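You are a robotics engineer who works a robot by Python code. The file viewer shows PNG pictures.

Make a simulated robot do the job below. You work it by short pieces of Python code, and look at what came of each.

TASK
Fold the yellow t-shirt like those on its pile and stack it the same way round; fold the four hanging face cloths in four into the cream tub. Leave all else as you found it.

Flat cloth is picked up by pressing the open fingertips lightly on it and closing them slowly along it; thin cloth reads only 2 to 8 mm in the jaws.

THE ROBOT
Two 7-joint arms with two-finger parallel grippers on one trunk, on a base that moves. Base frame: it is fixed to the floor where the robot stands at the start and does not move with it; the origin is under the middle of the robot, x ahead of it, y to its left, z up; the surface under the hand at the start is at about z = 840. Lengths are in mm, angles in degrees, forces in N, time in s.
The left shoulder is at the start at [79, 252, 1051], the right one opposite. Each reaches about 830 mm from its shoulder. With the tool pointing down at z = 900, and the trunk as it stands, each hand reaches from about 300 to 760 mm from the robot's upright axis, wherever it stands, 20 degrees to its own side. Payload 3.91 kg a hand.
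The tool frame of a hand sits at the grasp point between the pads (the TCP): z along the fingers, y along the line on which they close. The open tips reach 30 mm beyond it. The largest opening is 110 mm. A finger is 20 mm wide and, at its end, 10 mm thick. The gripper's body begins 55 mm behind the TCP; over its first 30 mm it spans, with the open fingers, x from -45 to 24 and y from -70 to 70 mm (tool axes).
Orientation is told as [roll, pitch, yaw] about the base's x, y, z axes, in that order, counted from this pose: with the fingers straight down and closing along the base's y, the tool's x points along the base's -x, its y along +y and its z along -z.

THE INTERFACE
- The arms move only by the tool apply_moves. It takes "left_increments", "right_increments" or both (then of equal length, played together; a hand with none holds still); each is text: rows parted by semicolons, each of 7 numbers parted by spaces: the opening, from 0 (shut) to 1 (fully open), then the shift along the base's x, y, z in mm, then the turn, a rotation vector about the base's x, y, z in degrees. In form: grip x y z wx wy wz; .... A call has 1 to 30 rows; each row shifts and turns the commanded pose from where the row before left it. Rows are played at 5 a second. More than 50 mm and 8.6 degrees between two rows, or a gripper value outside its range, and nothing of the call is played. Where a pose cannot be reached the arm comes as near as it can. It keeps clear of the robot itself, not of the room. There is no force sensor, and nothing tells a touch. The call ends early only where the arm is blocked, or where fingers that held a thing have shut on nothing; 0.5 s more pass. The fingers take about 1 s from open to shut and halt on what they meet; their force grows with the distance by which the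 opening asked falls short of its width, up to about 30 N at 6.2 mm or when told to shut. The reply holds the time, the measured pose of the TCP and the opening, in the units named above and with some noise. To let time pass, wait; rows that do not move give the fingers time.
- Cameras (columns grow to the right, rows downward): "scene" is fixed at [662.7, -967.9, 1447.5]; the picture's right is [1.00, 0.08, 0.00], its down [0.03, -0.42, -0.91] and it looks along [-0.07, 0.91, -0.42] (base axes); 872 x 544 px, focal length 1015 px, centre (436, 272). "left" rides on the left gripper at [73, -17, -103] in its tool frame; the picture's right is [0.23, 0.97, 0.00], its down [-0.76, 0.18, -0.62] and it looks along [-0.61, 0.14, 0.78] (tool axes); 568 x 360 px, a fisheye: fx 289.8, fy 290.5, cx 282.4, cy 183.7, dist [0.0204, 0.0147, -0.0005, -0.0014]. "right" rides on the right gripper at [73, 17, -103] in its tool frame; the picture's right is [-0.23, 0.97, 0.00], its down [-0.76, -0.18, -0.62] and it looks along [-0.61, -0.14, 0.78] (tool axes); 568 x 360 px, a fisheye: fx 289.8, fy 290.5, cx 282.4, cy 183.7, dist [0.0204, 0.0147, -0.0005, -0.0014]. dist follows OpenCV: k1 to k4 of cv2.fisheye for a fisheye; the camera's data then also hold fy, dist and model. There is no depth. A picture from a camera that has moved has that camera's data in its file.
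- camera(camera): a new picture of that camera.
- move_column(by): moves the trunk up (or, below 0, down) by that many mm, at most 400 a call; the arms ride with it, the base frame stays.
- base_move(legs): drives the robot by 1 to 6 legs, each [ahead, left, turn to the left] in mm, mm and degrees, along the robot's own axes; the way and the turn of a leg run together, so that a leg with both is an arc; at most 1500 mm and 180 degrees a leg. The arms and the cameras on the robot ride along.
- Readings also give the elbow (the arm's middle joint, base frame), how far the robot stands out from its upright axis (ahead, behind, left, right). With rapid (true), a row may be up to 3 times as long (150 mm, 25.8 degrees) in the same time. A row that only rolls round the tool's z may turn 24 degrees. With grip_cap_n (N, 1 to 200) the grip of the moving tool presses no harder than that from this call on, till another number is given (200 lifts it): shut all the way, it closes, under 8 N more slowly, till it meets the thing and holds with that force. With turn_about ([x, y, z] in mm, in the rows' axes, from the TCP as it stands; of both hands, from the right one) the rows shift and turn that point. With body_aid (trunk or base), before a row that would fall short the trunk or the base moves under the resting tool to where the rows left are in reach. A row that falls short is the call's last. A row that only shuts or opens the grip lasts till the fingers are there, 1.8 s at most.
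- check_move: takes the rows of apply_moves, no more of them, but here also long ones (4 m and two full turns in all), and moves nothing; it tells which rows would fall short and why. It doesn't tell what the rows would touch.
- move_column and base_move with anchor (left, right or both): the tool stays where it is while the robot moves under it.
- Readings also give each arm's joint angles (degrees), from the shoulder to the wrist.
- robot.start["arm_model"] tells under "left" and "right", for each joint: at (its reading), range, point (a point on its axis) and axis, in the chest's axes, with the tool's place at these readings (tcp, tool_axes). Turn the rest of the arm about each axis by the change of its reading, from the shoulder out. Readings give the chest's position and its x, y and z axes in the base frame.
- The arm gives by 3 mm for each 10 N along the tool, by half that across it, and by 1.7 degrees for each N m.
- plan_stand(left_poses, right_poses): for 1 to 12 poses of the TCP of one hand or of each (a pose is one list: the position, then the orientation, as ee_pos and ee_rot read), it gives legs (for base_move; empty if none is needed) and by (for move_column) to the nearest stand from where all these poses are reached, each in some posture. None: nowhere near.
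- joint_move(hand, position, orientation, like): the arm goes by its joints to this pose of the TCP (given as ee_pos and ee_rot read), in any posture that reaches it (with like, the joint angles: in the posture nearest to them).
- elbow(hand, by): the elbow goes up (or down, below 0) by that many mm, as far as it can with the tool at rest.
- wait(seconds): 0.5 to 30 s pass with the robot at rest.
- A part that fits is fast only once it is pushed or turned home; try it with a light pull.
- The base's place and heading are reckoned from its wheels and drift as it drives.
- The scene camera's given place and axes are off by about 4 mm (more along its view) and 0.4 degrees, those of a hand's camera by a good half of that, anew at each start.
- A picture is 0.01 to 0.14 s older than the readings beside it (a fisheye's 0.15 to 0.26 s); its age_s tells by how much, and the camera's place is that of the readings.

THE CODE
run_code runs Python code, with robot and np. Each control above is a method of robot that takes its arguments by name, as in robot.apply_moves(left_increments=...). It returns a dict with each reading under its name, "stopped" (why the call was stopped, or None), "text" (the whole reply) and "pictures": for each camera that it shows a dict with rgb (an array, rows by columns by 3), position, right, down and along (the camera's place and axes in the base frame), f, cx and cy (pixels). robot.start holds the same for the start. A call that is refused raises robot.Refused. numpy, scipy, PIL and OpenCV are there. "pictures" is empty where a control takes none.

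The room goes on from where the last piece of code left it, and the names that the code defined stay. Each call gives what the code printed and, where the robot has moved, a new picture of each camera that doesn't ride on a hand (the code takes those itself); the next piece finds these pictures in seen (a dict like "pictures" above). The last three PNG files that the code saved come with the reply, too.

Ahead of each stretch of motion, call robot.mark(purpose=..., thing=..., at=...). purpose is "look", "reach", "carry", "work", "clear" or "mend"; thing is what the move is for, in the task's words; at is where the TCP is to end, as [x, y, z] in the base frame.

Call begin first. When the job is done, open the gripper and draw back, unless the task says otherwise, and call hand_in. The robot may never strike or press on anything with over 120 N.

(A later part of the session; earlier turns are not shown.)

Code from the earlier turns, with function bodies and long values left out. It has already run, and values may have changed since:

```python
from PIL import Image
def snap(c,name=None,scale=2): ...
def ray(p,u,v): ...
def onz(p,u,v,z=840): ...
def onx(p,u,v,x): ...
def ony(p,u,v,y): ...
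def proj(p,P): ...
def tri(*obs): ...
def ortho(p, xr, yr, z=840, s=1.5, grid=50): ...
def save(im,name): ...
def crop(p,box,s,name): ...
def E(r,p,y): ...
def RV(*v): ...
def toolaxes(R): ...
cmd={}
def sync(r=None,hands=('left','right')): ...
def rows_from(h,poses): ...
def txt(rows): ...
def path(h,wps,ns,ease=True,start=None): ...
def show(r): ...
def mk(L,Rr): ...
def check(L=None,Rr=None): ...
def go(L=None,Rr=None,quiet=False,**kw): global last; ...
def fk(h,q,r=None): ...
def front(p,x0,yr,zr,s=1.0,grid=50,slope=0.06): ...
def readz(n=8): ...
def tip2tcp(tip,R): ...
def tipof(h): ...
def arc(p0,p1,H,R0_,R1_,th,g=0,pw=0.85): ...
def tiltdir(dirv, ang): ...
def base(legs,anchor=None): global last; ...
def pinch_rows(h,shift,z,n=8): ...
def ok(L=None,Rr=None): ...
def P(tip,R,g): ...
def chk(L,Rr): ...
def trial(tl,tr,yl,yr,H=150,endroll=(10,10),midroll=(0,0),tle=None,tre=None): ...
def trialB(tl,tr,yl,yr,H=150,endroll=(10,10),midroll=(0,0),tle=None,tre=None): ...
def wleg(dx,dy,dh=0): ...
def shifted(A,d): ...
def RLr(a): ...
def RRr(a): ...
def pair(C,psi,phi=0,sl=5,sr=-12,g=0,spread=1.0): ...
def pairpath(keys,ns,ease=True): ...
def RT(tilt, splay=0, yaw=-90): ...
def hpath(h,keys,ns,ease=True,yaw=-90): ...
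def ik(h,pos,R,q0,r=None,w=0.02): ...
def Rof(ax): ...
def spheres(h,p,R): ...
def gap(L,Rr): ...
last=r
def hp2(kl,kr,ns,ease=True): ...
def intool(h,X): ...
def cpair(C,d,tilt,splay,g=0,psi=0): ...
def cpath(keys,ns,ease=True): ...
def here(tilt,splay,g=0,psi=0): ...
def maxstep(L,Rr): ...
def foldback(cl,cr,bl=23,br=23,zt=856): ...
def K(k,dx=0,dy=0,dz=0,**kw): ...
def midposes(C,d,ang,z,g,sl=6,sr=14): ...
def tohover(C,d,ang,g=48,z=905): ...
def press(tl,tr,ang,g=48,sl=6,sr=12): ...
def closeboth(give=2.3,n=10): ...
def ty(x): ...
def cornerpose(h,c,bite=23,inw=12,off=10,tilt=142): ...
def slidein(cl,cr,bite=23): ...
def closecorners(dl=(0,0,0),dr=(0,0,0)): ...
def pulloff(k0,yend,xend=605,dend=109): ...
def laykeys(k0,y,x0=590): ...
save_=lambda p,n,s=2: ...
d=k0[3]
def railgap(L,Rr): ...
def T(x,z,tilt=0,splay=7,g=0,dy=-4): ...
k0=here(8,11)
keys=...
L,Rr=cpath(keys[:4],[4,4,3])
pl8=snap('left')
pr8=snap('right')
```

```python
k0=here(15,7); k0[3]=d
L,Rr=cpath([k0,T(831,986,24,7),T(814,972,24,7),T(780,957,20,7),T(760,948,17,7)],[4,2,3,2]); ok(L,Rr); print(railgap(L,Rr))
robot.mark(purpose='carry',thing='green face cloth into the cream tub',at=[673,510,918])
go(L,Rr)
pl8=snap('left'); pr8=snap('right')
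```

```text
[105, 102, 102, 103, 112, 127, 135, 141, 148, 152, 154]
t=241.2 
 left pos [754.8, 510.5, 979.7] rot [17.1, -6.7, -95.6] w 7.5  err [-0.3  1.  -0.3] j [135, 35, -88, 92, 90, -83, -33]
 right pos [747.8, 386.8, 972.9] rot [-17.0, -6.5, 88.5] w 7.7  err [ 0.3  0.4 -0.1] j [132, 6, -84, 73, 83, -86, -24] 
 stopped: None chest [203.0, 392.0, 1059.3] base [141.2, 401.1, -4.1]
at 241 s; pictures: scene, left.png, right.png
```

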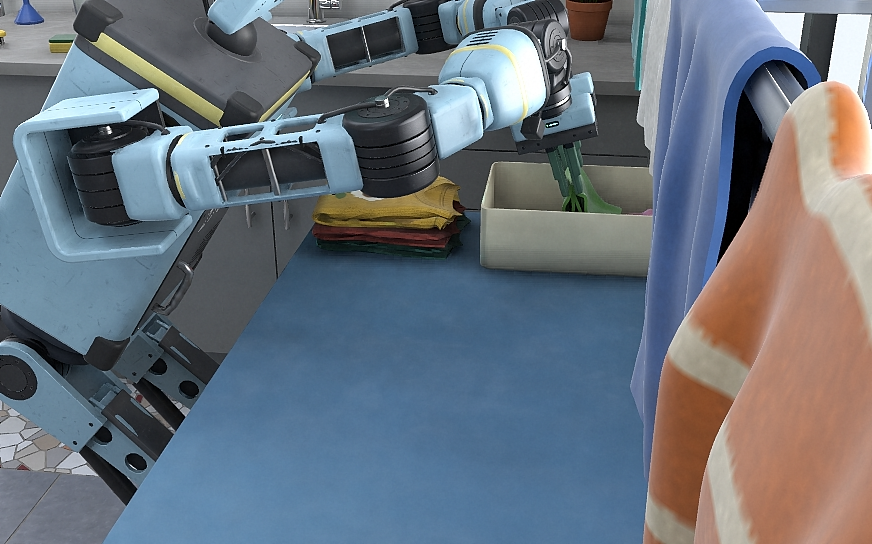

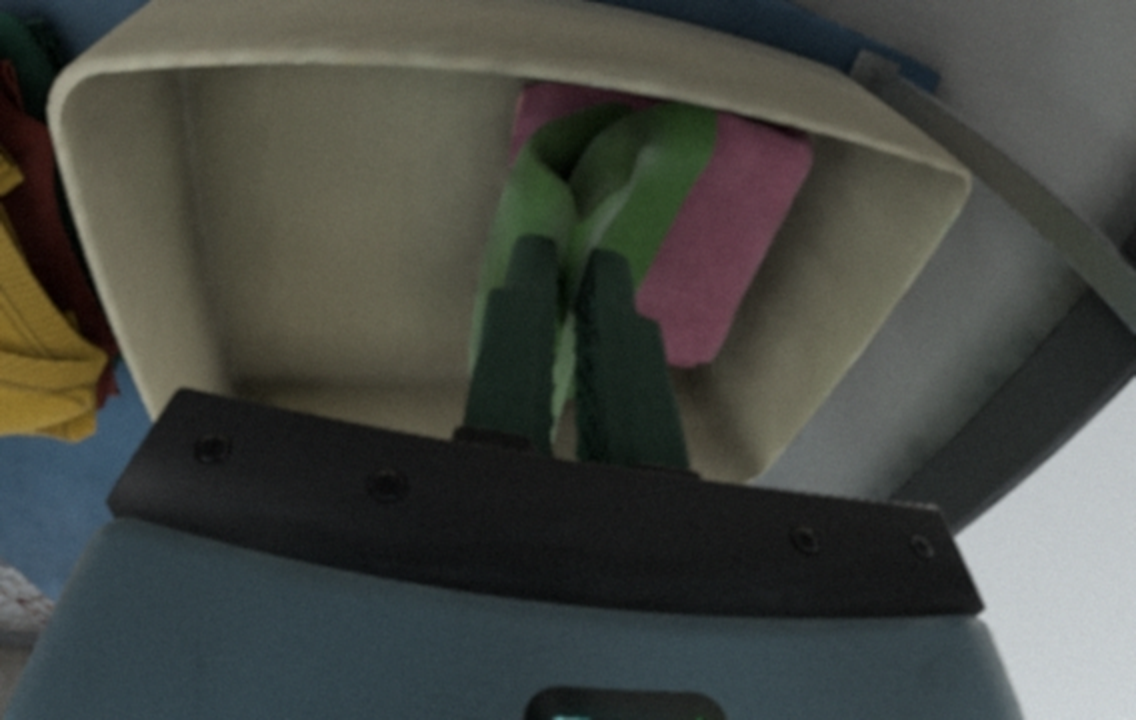

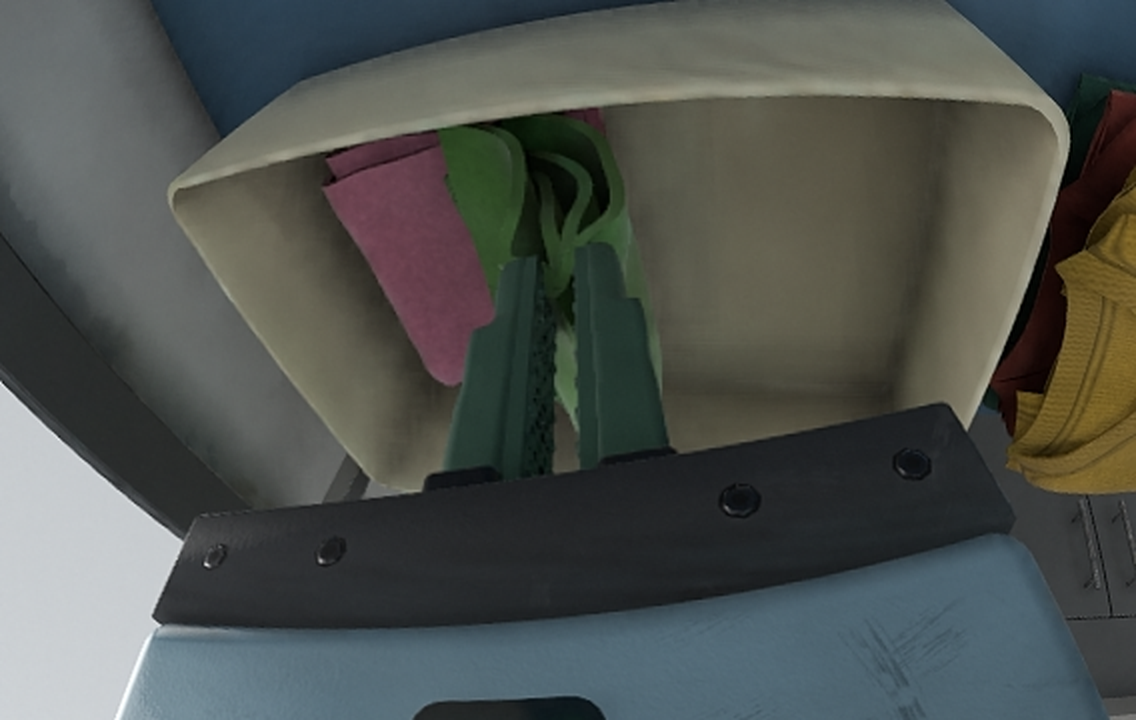

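```python
k0=here(17,7); k0[3]=d
L,Rr=cpath([k0,T(725,931,11,7),T(695,908,5,7),T(673,886,1,7)],[3,3,3]); ok(L,Rr)
go(L,Rr)
pl8=snap('left'); pr8=snap('right')
```

```text
t=243.4 
 left pos [675.4, 514.5, 919.2] rot [1.1, -7.2, -93.6] w 7.3  err [-0.8  0.3 -0.1] j [129, 39, -88, 101, 98, -87, -27]
 right pos [668.7, 392.0, 912.4] rot [-0.9, -7.0, 86.4] w 7.5  err [-0.   0.9  0.1] j [124, 9, -83, 83, 92, -90, -16] 
 stopped: None chest [202.6, 392.2, 1062.0] base [141.2, 401.1, -4.1]
at 244 s; pictures: scene, left.png, right.png
```

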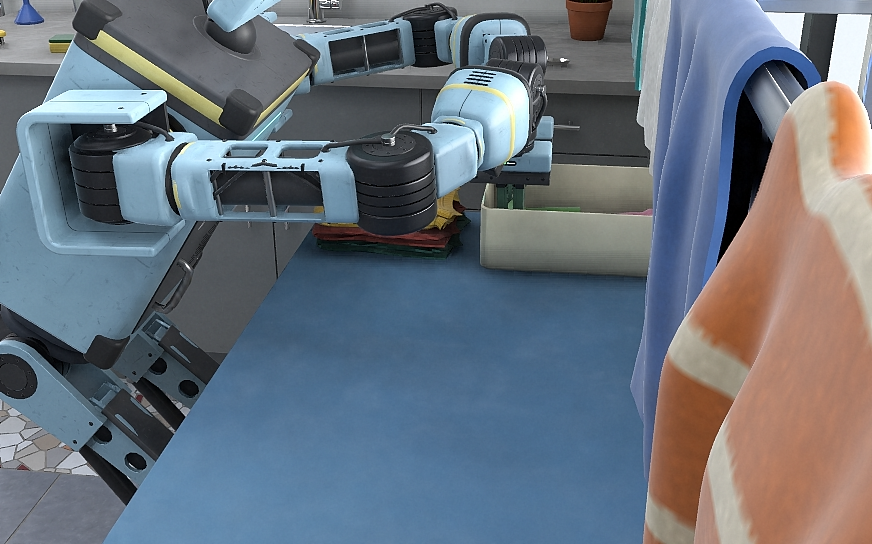

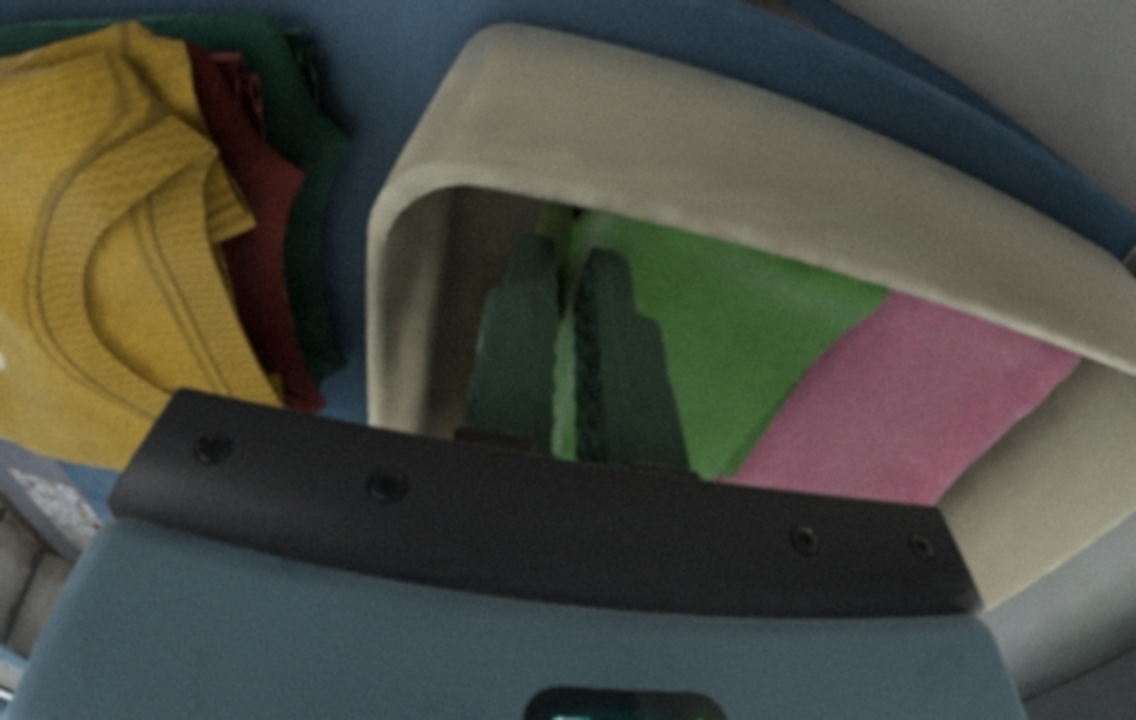

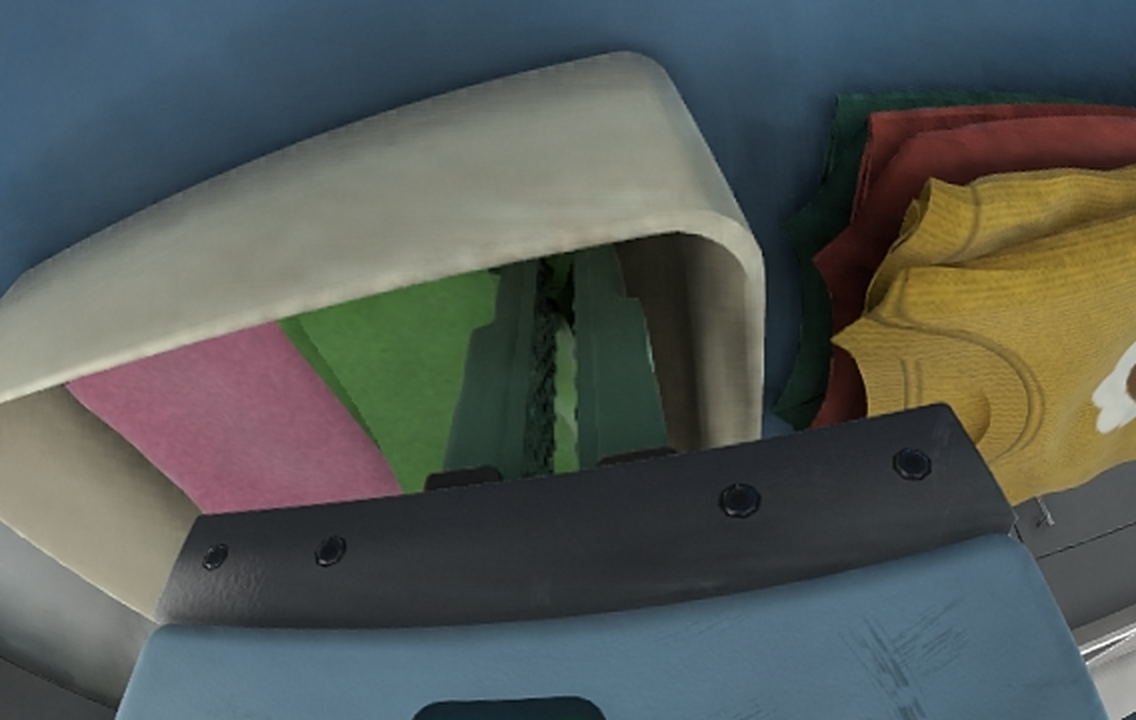

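```python
print(onz(pl8,384/2,250/2,938),onz(pl8,384/2,400/2,938),onz(pr8,746/2,290/2,932),onz(pr8,746/2,420/2,932))
print(tipof('left'),tipof('right'))
for h,p,px in (('left',pl8,[(460,425),(488,292)]),('right',pr8,[(668,445),(640,298)])):
    for u,v in px:
        o,dd=ray(p,u/2,v/2); A=toolaxes(cmd[h][1]); ot=A.T@(o-cmd[h][0]); dt=A.T@dd
        print(h,(ot+dt*(10-ot[0])/dt[0]).round(1))
```

```text
[641.1 546.9 938. ] [639.1 510.1 938. ] [632.3 370.8 932. ] [634.6 405.1 932. ]
[676.5 510.5 889.5] [669.5 394.7 882.5]
left [ 10.  -19.8 -40. ]
left [ 10.  -19.5  -1.1]
right [ 10.   17.4 -44.1]
right [10.  17.5 -3.9]
at 244 s; pictures: none, as the robot has not moved
```

```python
k0=here(1,7); k0[3]=d
L,Rr=cpath([k0,K(k0,-1,0,1,g=28),K(k0,-1,0,22,g=29),K(k0,-2,0,75,g=30,tilt=4,d=d+4,splay=8),K(k0,-15,-15,135,g=36,tilt=14,d=d+12,splay=9)],[2,2,3,3],ease=False); ok(L,Rr)
robot.mark(purpose='clear',thing='green face cloth',at=[float(v) for v in L[-1][0]])
go(L,Rr)
pl8=snap('left'); pr8=snap('right')
a=ortho(pl8,(590,950),(300,600),z=864,s=2); b=ortho(pr8,(590,950),(300,600),z=858,s=2)
Image.fromarray(np.hstack([a,b])).save('o.png')
```

```text
t=253.8 
 left pos [655.4, 514.0, 1053.1] rot [14.4, -8.7, -95.5] w 36.3  err [-0.   1.4 -0.2] j [143, 41, -82, 107, 101, -92, -22]
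 right pos [646.2, 364.6, 1046.1] rot [-14.2, -8.6, 88.6] w 36.5  err [-0.1  1.1 -0.2] j [137, 16, -76, 95, 93, -95, -11] 
 stopped: None chest [203.1, 392.2, 1060.2] base [141.3, 401.1, -4.1]
at 254 s; pictures: scene, left.png, right.png, o.png
```

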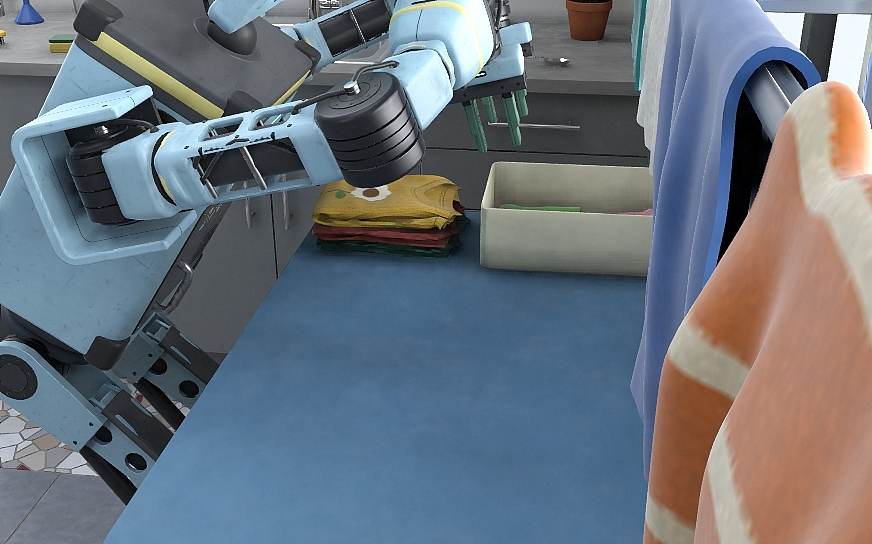

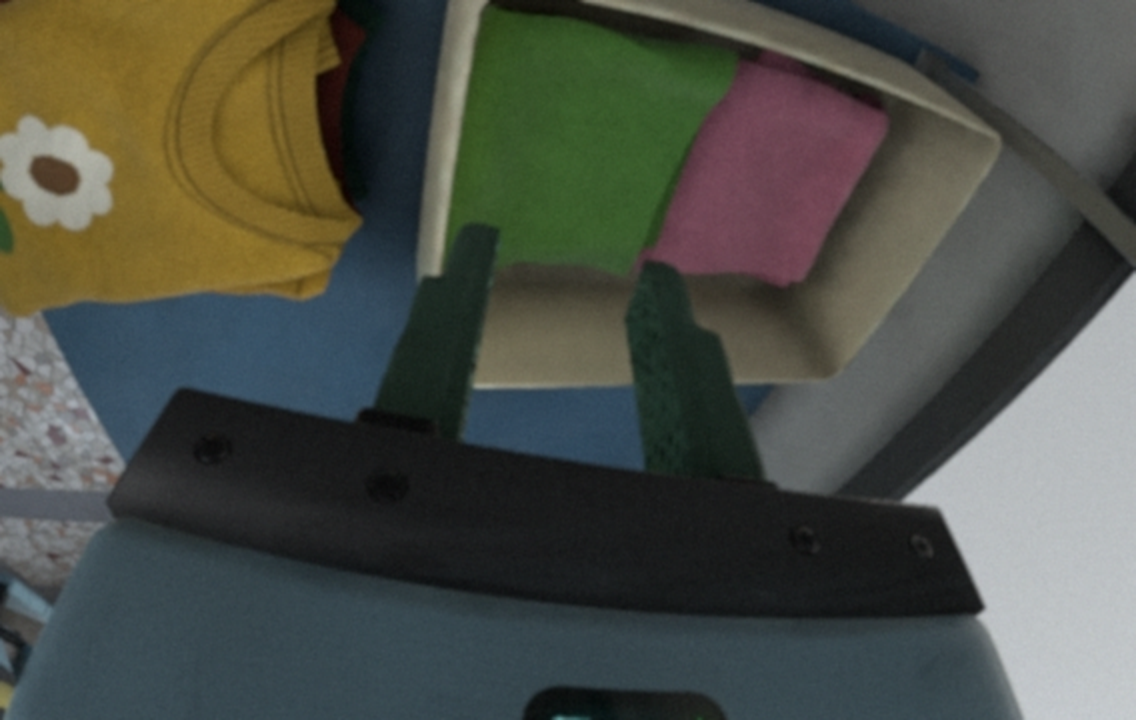

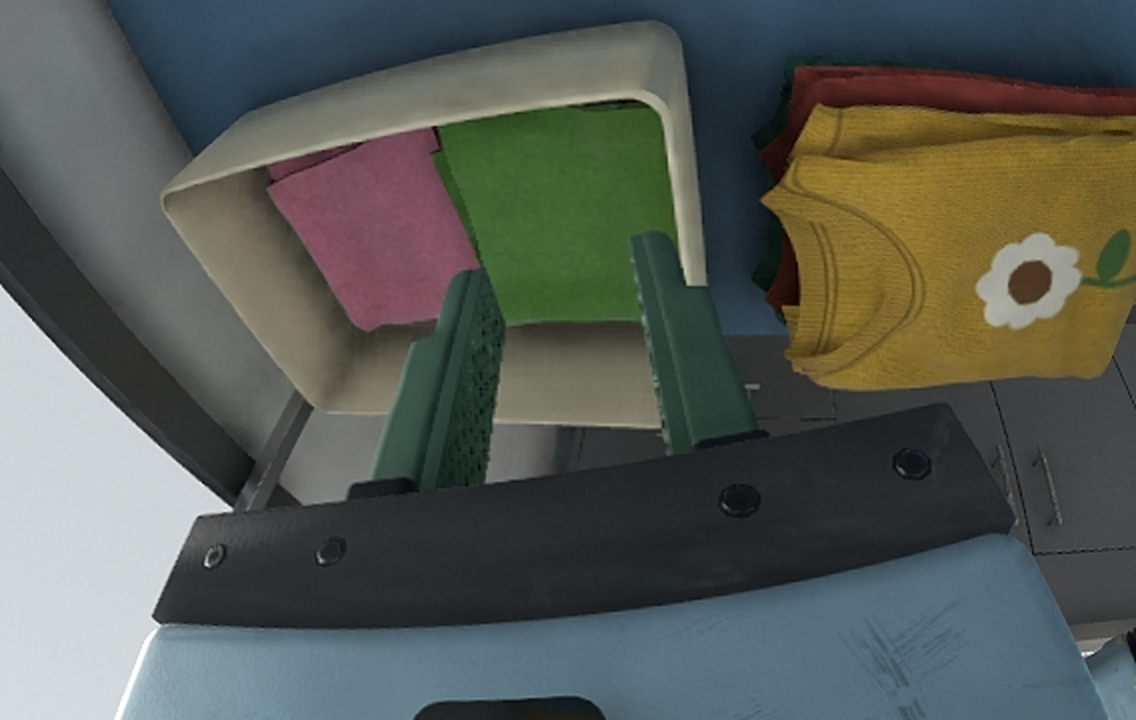

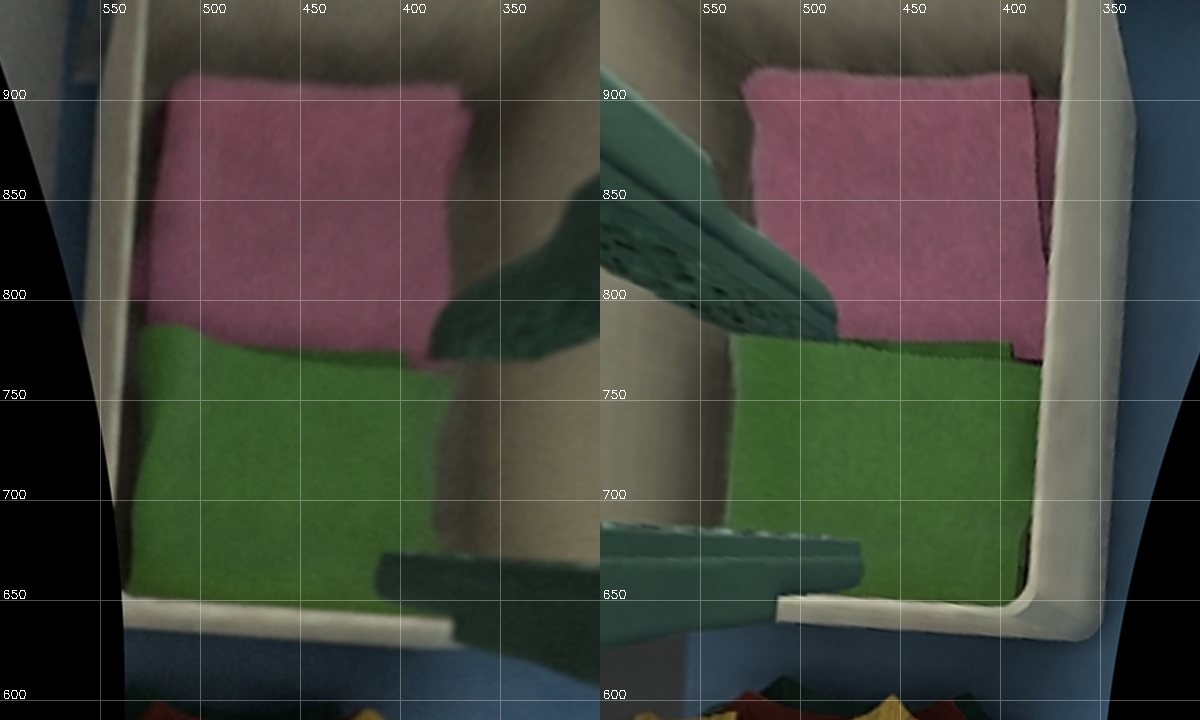

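```python
robot.mark(purpose='reach',thing='teal face cloth',at=[740,235,1160])
b=last['robot x, y, heading']
base([wleg(106-b[0],150-b[1],-3.4-b[2])])
k0=here(14,9,36); print(np.round(k0))
L,Rr=cpath([k0,[672,145,1075,85,73,10,42,0],[752,130,1178,100,130,10,46,0]],[8,9]); ok(L,Rr)
go(L,Rr)
pl5=snap('left'); pr5=snap('right')
```

```text
t=256.9 
 left pos [620.2, 271.6, 1053.2] rot [14.3, -8.7, -94.9] w 36.3  err [ -35.2 -241.    -0.1] j [143, 41, -82, 107, 101, -92, -22]
 right pos [612.6, 122.2, 1046.3] rot [-14.1, -8.6, 89.3] w 36.5  err [ -33.7 -241.3    0. ] j [137, 16, -76, 95, 93, -95, -11] 
 stopped: None chest [169.4, 145.1, 1060.2] base [111.8, 149.0, -3.5]
[ 624.  197. 1021.   70.   14.    9.   36.    0.]
t=260.8 
 left pos [735.5, 236.4, 1161.8] rot [129.6, 6.5, -101.0] w 45.3  err [-0.3  0.  -0.7] j [129, 39, -98, 111, -43, -71, 17]
 right pos [723.6, 27.1, 1155.2] rot [-129.5, 6.4, 94.2] w 45.5  err [ 0.6  0.7 -0.3] j [132, 32, -104, 109, -40, -77, 18] 
 stopped: None chest [169.6, 145.3, 1060.1] base [111.8, 148.8, -3.5]
at 261 s; pictures: scene, left.png, right.png
```

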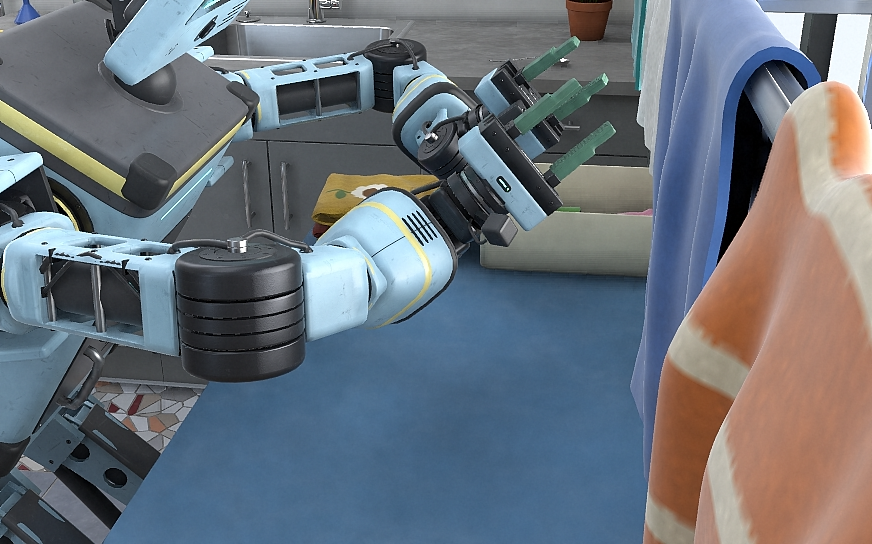

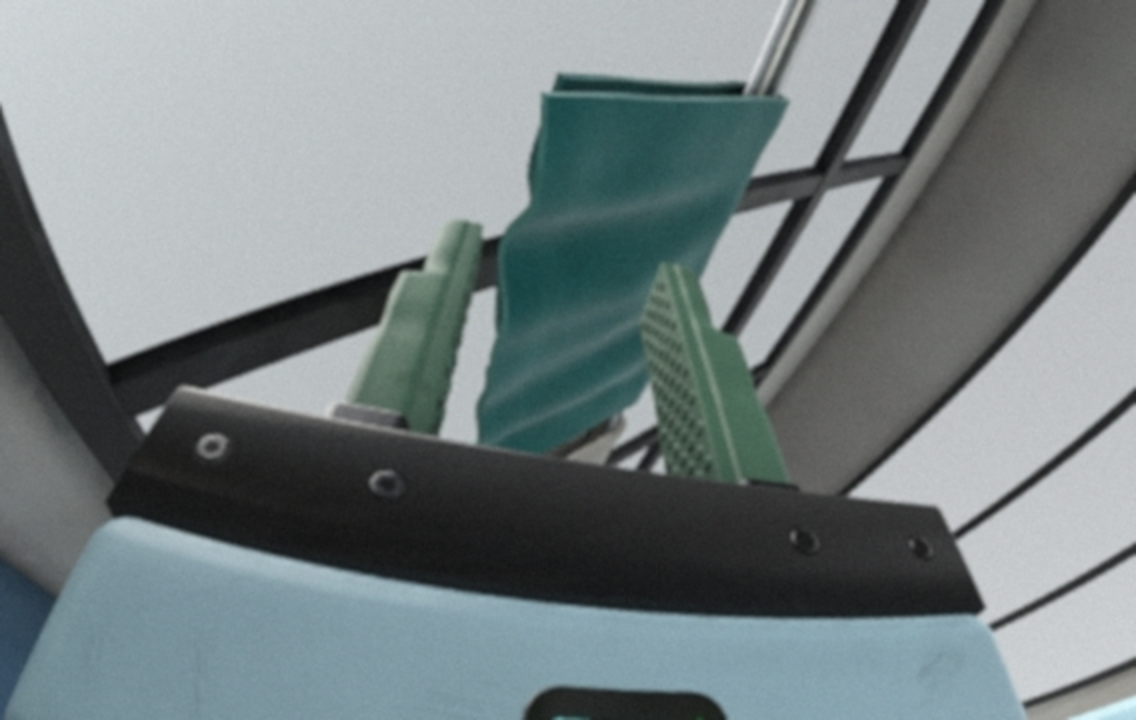

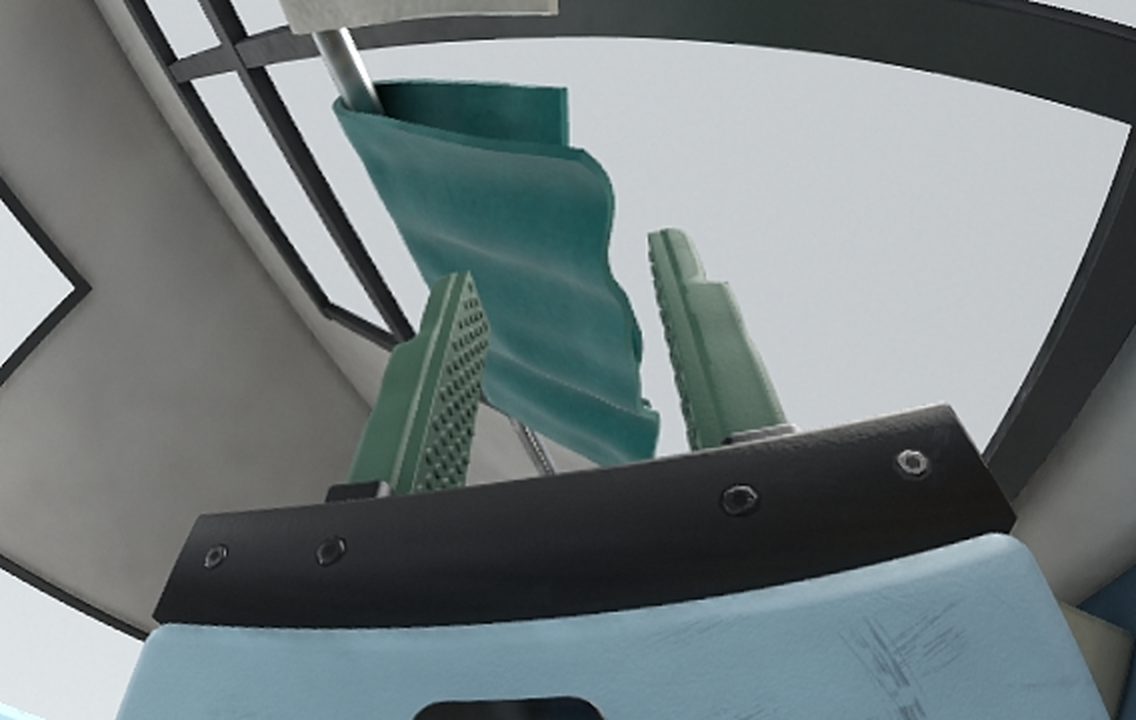

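```python
print('L front',tri((pl5,543/2,94/2),(pr5,659/2,412/2)),'L back',tri((pl5,558/2,74/2),(pr5,649/2,401/2)))
for z in (1190,1200,1210): print(z,onz(pl5,543/2,94/2,z),onz(pl5,558/2,74/2,z+15),onz(pr5,583/2,150/2,z-8),onz(pr5,567/2,88/2,z+7))
crop(pl5,(230,20,410,240),5,'a.png'); crop(pr5,(160,20,350,240),5,'b.png')
ps5=seen['scene']; crop(ps5,(600,0,700,170),6,'c.png')
```

```text
L front (array([ 846.9,  231.8, 1229.5]), [5.5, 5.5]) L back (array([ 854.6,  236. , 1241.9]), [5.0, 5.0])
1190 [ 794.1  262.2 1190. ] [ 806.9  261.  1205. ] [ 772.8    7.9 1182. ] [ 788.3   -3.5 1197. ]
1200 [ 805.4  255.3 1200. ] [ 817.8  254.9 1215. ] [ 784.2   14.8 1192. ] [ 799.6    1.5 1207. ]
1210 [ 816.6  248.4 1210. ] [ 828.7  248.9 1225. ] [ 795.7   21.7 1202. ] [ 810.8    6.4 1217. ]
at 261 s; pictures: a.png, b.png, c.png
```

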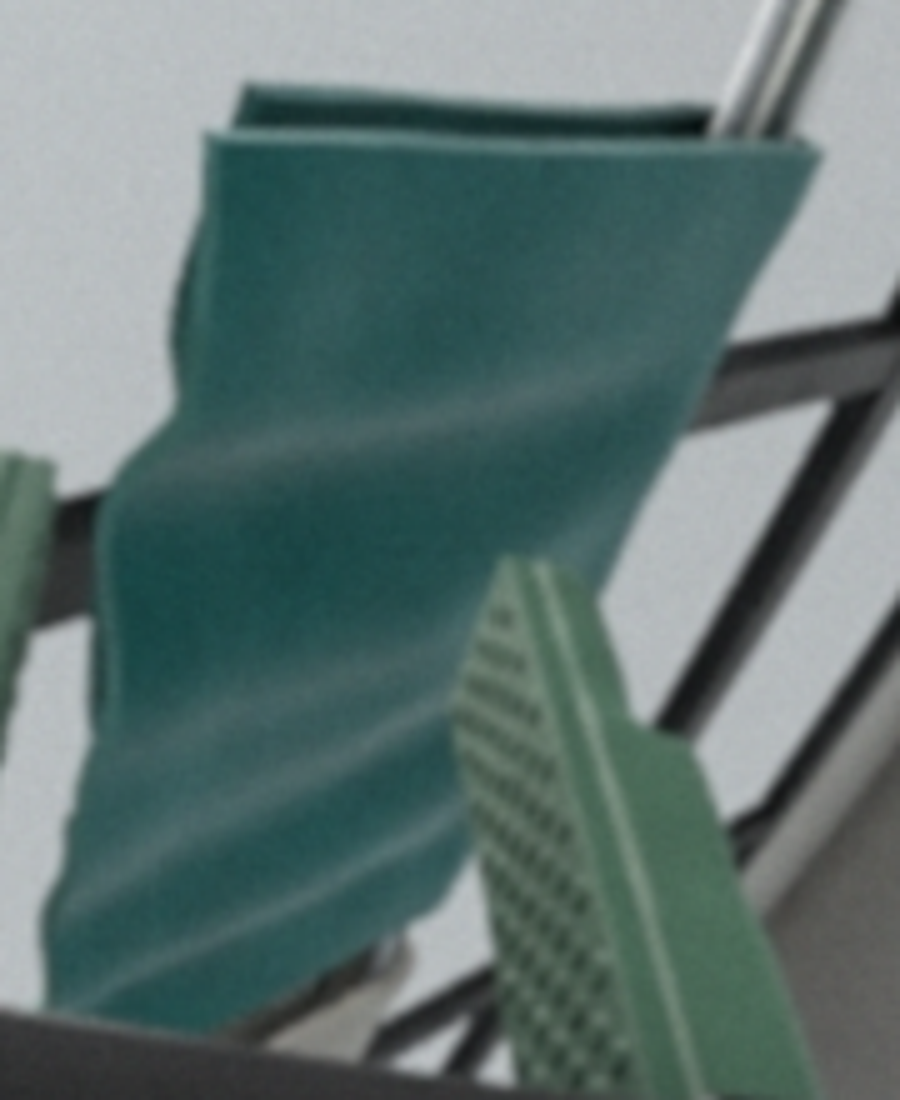

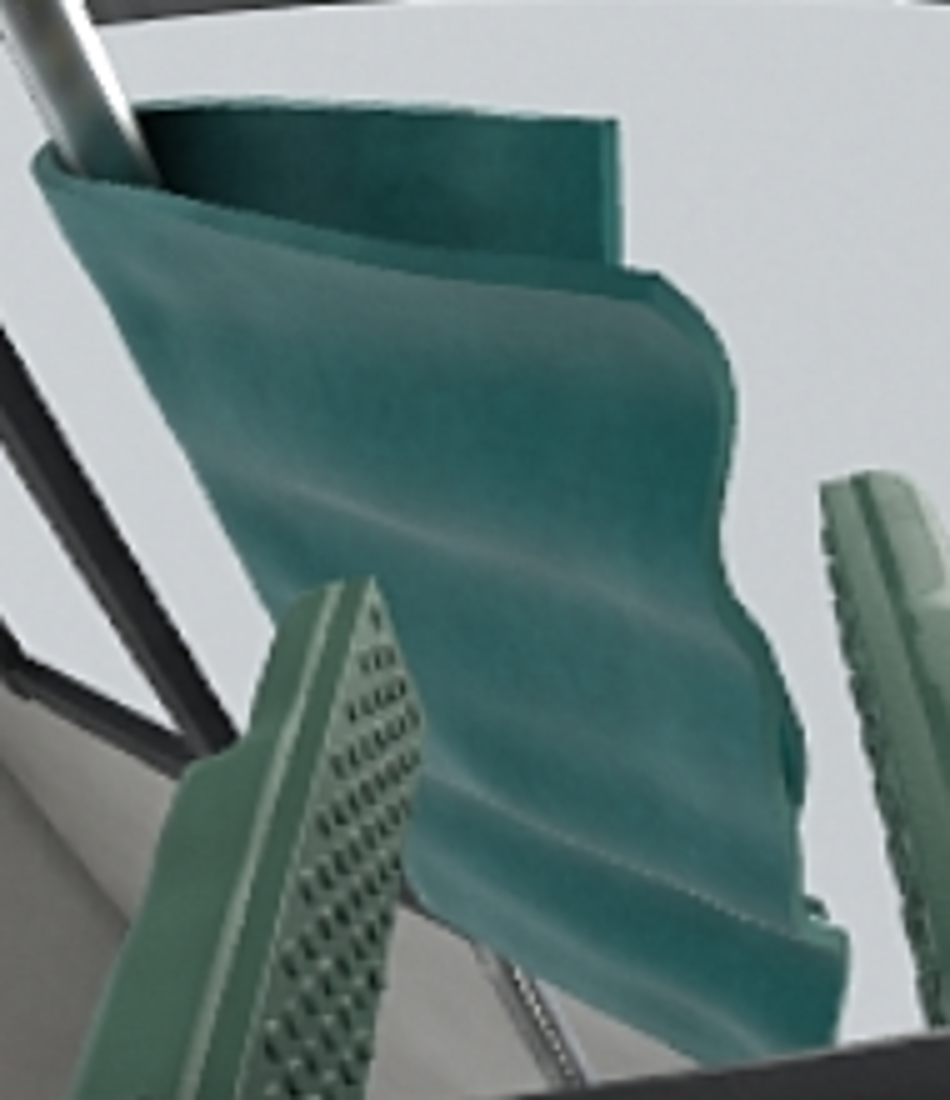

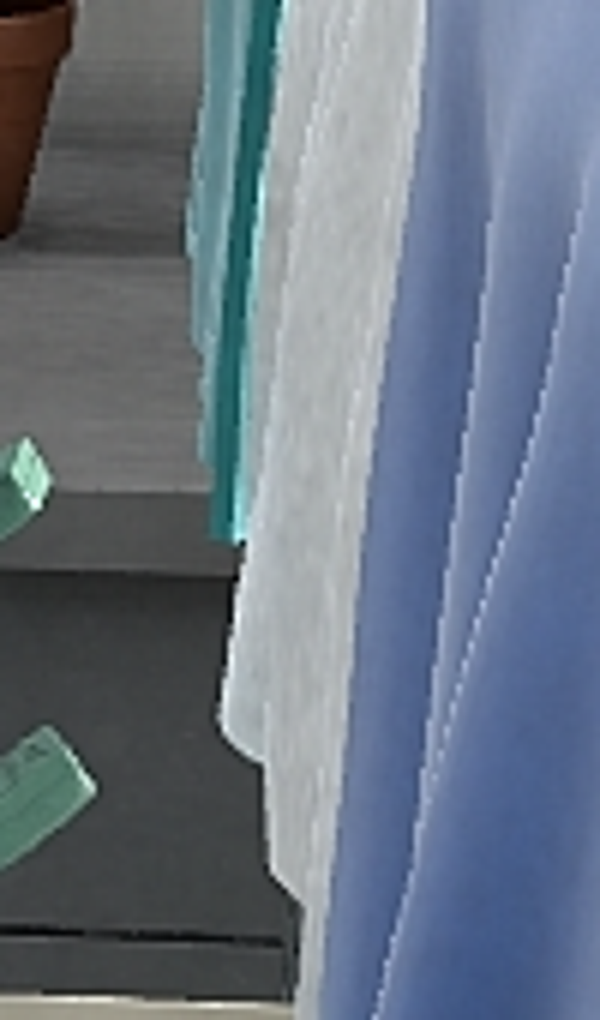

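```python
print('R front',tri((pr5,291.5,75),(ps5,640,90.3)))
print('L front',tri((pl5,271.5,47),(ps5,631.5,42)), tri((pl5,271.5,47),(pr5,329.5,206),(ps5,631.5,42)))
print('rail left', tri((pl5,394,50),(pr5,241,199)))
for X in [(811,240,1198),(820,246,1213),(830,240,1220)]: print(proj(ps5,np.array(X,float)),proj(pr5,np.array(X,float)),proj(pl5,np.array(X,float)))
```

```text
R front (array([ 787. ,   16.7, 1194.8]), [0.3, 0.3])
L front (array([ 801. ,  258.2, 1193.2]), [2.3, 2.3]) (array([ 820.7,  228.7, 1210.3]), [16.8, 24.4, 25.2])
rail left (array([ 807.3,  245.9, 1352.7]), [0.1, 0.1])
[641.   39.7] [331.5 241.3] [258.2  64.3]
[649.3  25.8] [325.5 233.5] [271.4  47.5]
[659.1  20.9] [324.9 222.8] [269.3  47.6]
at 261 s; pictures: none, as the robot has not moved
```

```python
cl=np.array([803,256,1198.]); cr=np.array([787,17,1195.])
L,Rr=hp2([(cl[0]-22,cl[1]-14,cl[2]-1,135,10,46)],[(cr[0]-17,cr[1]+16,cr[2]-1,135,-10,46)],[4]); ok(L,Rr)
robot.mark(purpose='reach',thing='teal face cloth: front corners',at=[float(v) for v in L[-1][0]])
go(L,Rr)
pl6=snap('left'); pr6=snap('right')
crop(pl6,(200,0,420,240),5,'a.png'); crop(pr6,(150,0,370,240),5,'b.png')
```

```text
t=262.0 
 left pos [760.0, 248.2, 1176.6] rot [134.6, 7.3, -100.6] w 45.3  err [-0.5 -0.3  0.5] j [129, 38, -99, 104, -50, -68, 24]
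 right pos [748.7, 29.0, 1172.8] rot [-134.4, 7.0, 93.6] w 45.5  err [-0.1 -0.1 -0.3] j [132, 29, -103, 100, -45, -74, 22] 
 stopped: None chest [169.4, 145.2, 1060.7] base [111.7, 148.8, -3.5]
at 262 s; pictures: scene, right.png, a.png, b.png
```

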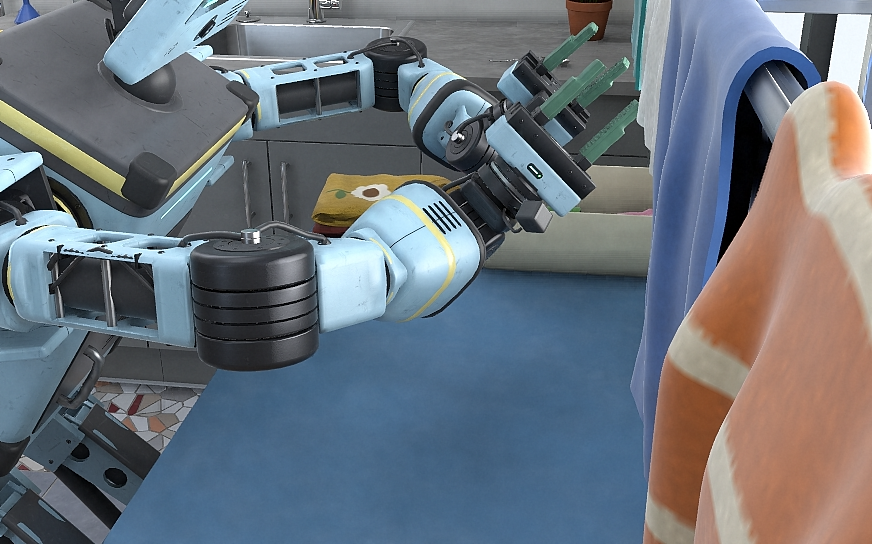

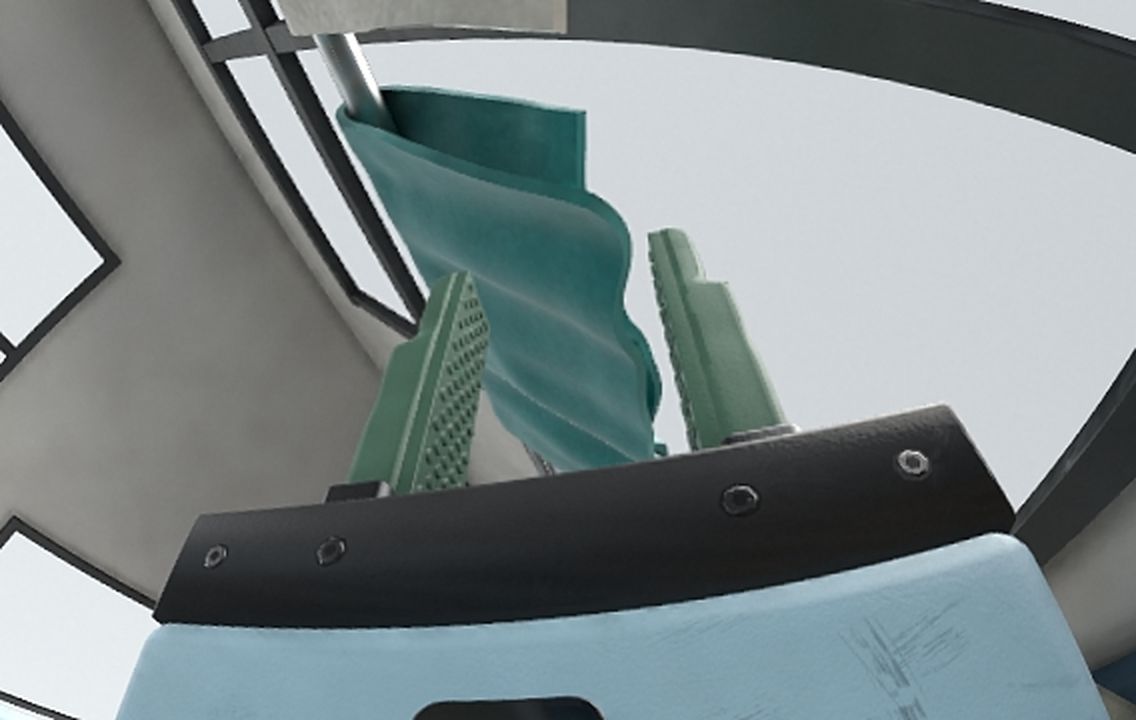

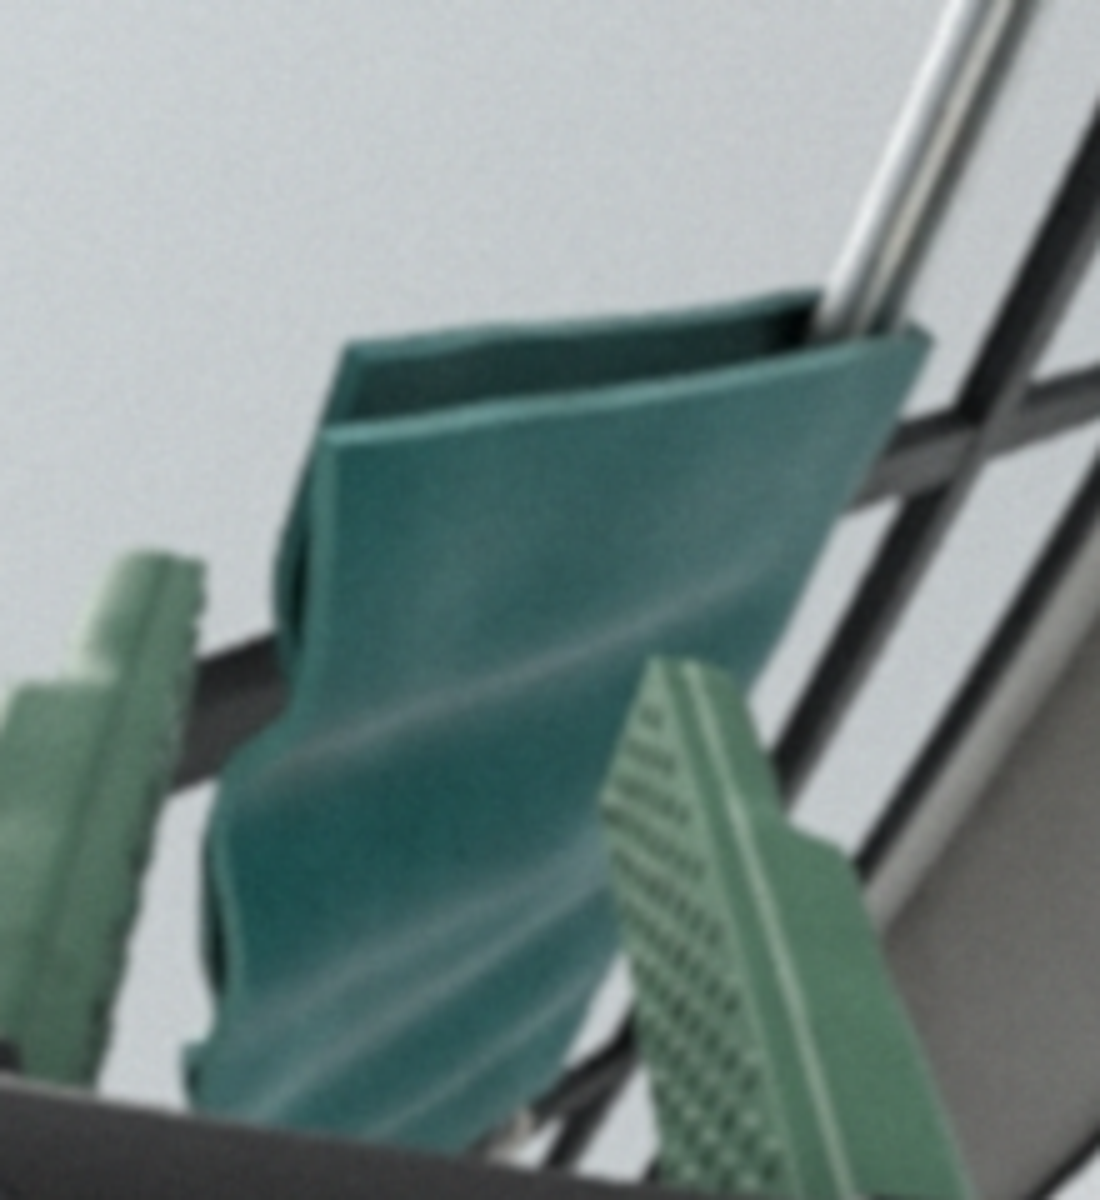

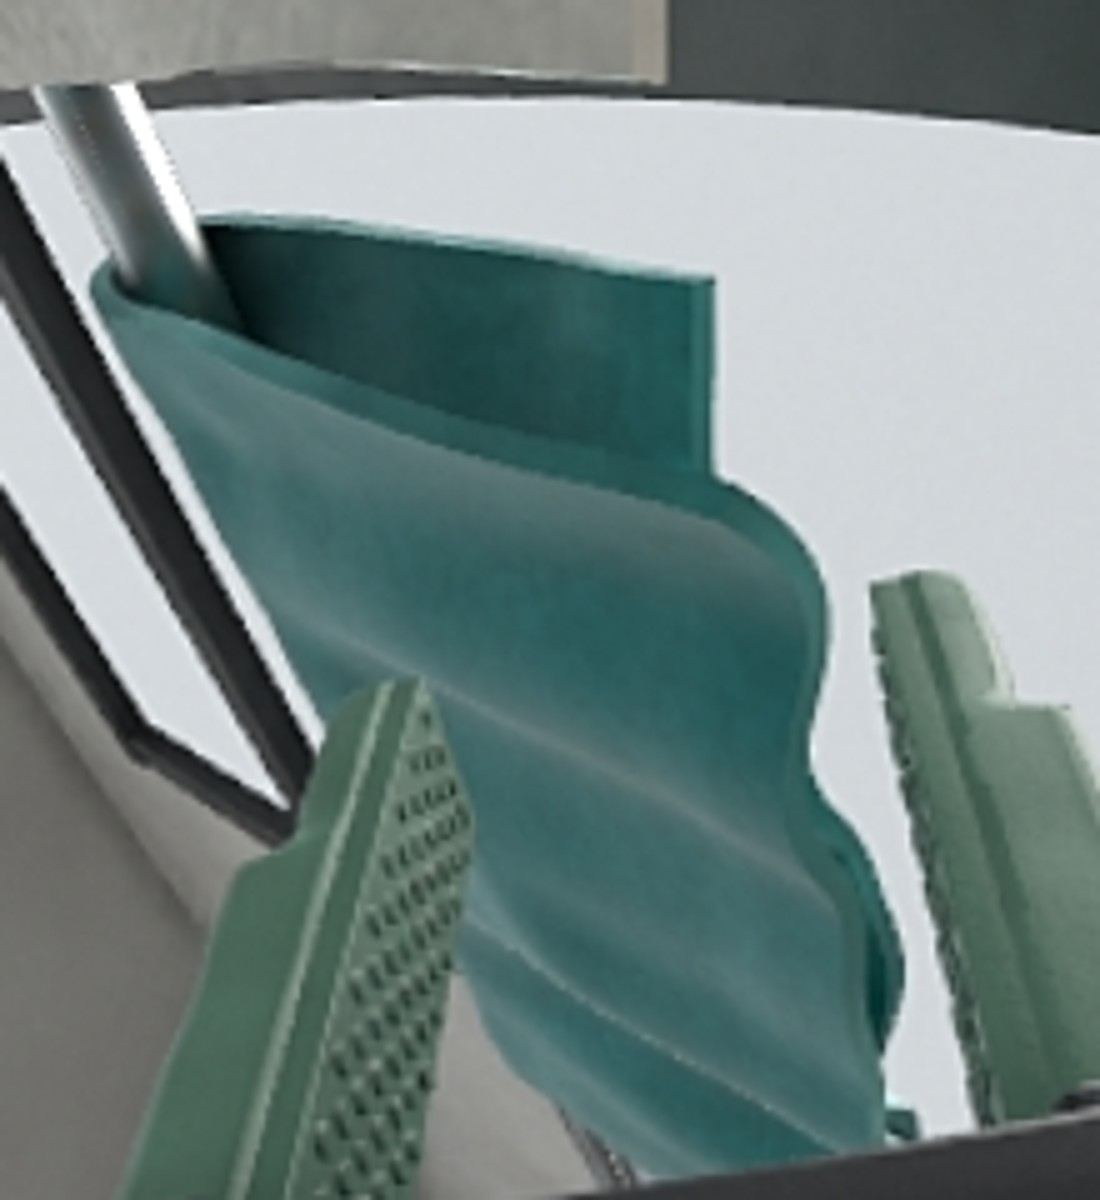

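```python
cl,e=tri((pl5,271.6,46.4),(pl6,264.6,86)); print('LF',cl,e)
bl_,e=tri((pl5,279,37),(pl6,269.2,68.6)); print('LB',bl_,e)
cr,e=tri((pr5,291.4,74.4),(pr6,294,95.6)); print('RF',cr,e)
br_,e=tri((pr5,283.8,43.8),(pr6,292.8,55.8)); print('RB',br_,e)
print('RF+scene',tri((pr6,294,95.6),(ps5,640,90.3)), 'RF bulge', onz(pr6,150+828/5,620/5,1192))
print('RF from left cam',tri((pr6,294,95.6),(pl6,200+186/5,1044/5)))
print('white back-left corner',tri((pr5,278.5,7),(pr6,283.4,16.4)))
for h,c,bk in (('left',cl,bl_),('right',cr,br_)):
    tcp,R=cornerpose(h,c); print(h,(toolaxes(R).T@(bk-tcp)).round(1))
```

```text
LF [ 807.   254.9 1202.1] [0.7, 0.7]
LB [ 827.1  250.  1224.1] [0.6, 0.6]
RF [ 783.3   13.7 1191.4] [0.3, 0.3]
RB [ 818.6   10.  1223.1] [0.5, 0.5]
RF+scene (array([ 786.7,   16.3, 1195.2]), [0.0, 0.0]) RF bulge [ 796.7   39.8 1192. ]
RF from left cam (array([ 836.4,   54.4, 1244.5]), [1.8, 1.8])
white back-left corner (array([ 793.8,  -24.6, 1199.6]), [0.5, 0.5])
left [ 13.6 -12.5  37.1]
right [21.6 18.4 52.8]
at 262 s; pictures: none, as the robot has not moved
```

```python
cl=np.array([807,255,1202.]); cr=np.array([791,15,1193.])
slidein(cl,cr)
pl7=snap('left'); pr7=snap('right')
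crop(pl7,(200,40,400,240),5,'a.png'); crop(pr7,(180,40,380,240),5,'b.png')
```

```text
left tip [ 810.8  238.9 1224.4]
right tip [ 796.7   30.5 1215.4]
t=263.3 
 left pos [793.0, 244.8, 1201.5] rot [141.7, 8.1, -99.6] w 45.3  err [ 0.  -0.4  0.4] j [129, 33, -98, 91, -58, -66, 32]
 right pos [779.0, 26.3, 1191.6] rot [-141.7, 7.7, 92.7] w 45.5  err [ 0.7 -0.1 -0.5] j [132, 25, -104, 88, -53, -72, 30] 
 stopped: None chest [169.5, 145.2, 1060.5] base [111.8, 148.8, -3.5]
at 263 s; pictures: scene, right.png, a.png, b.png
```

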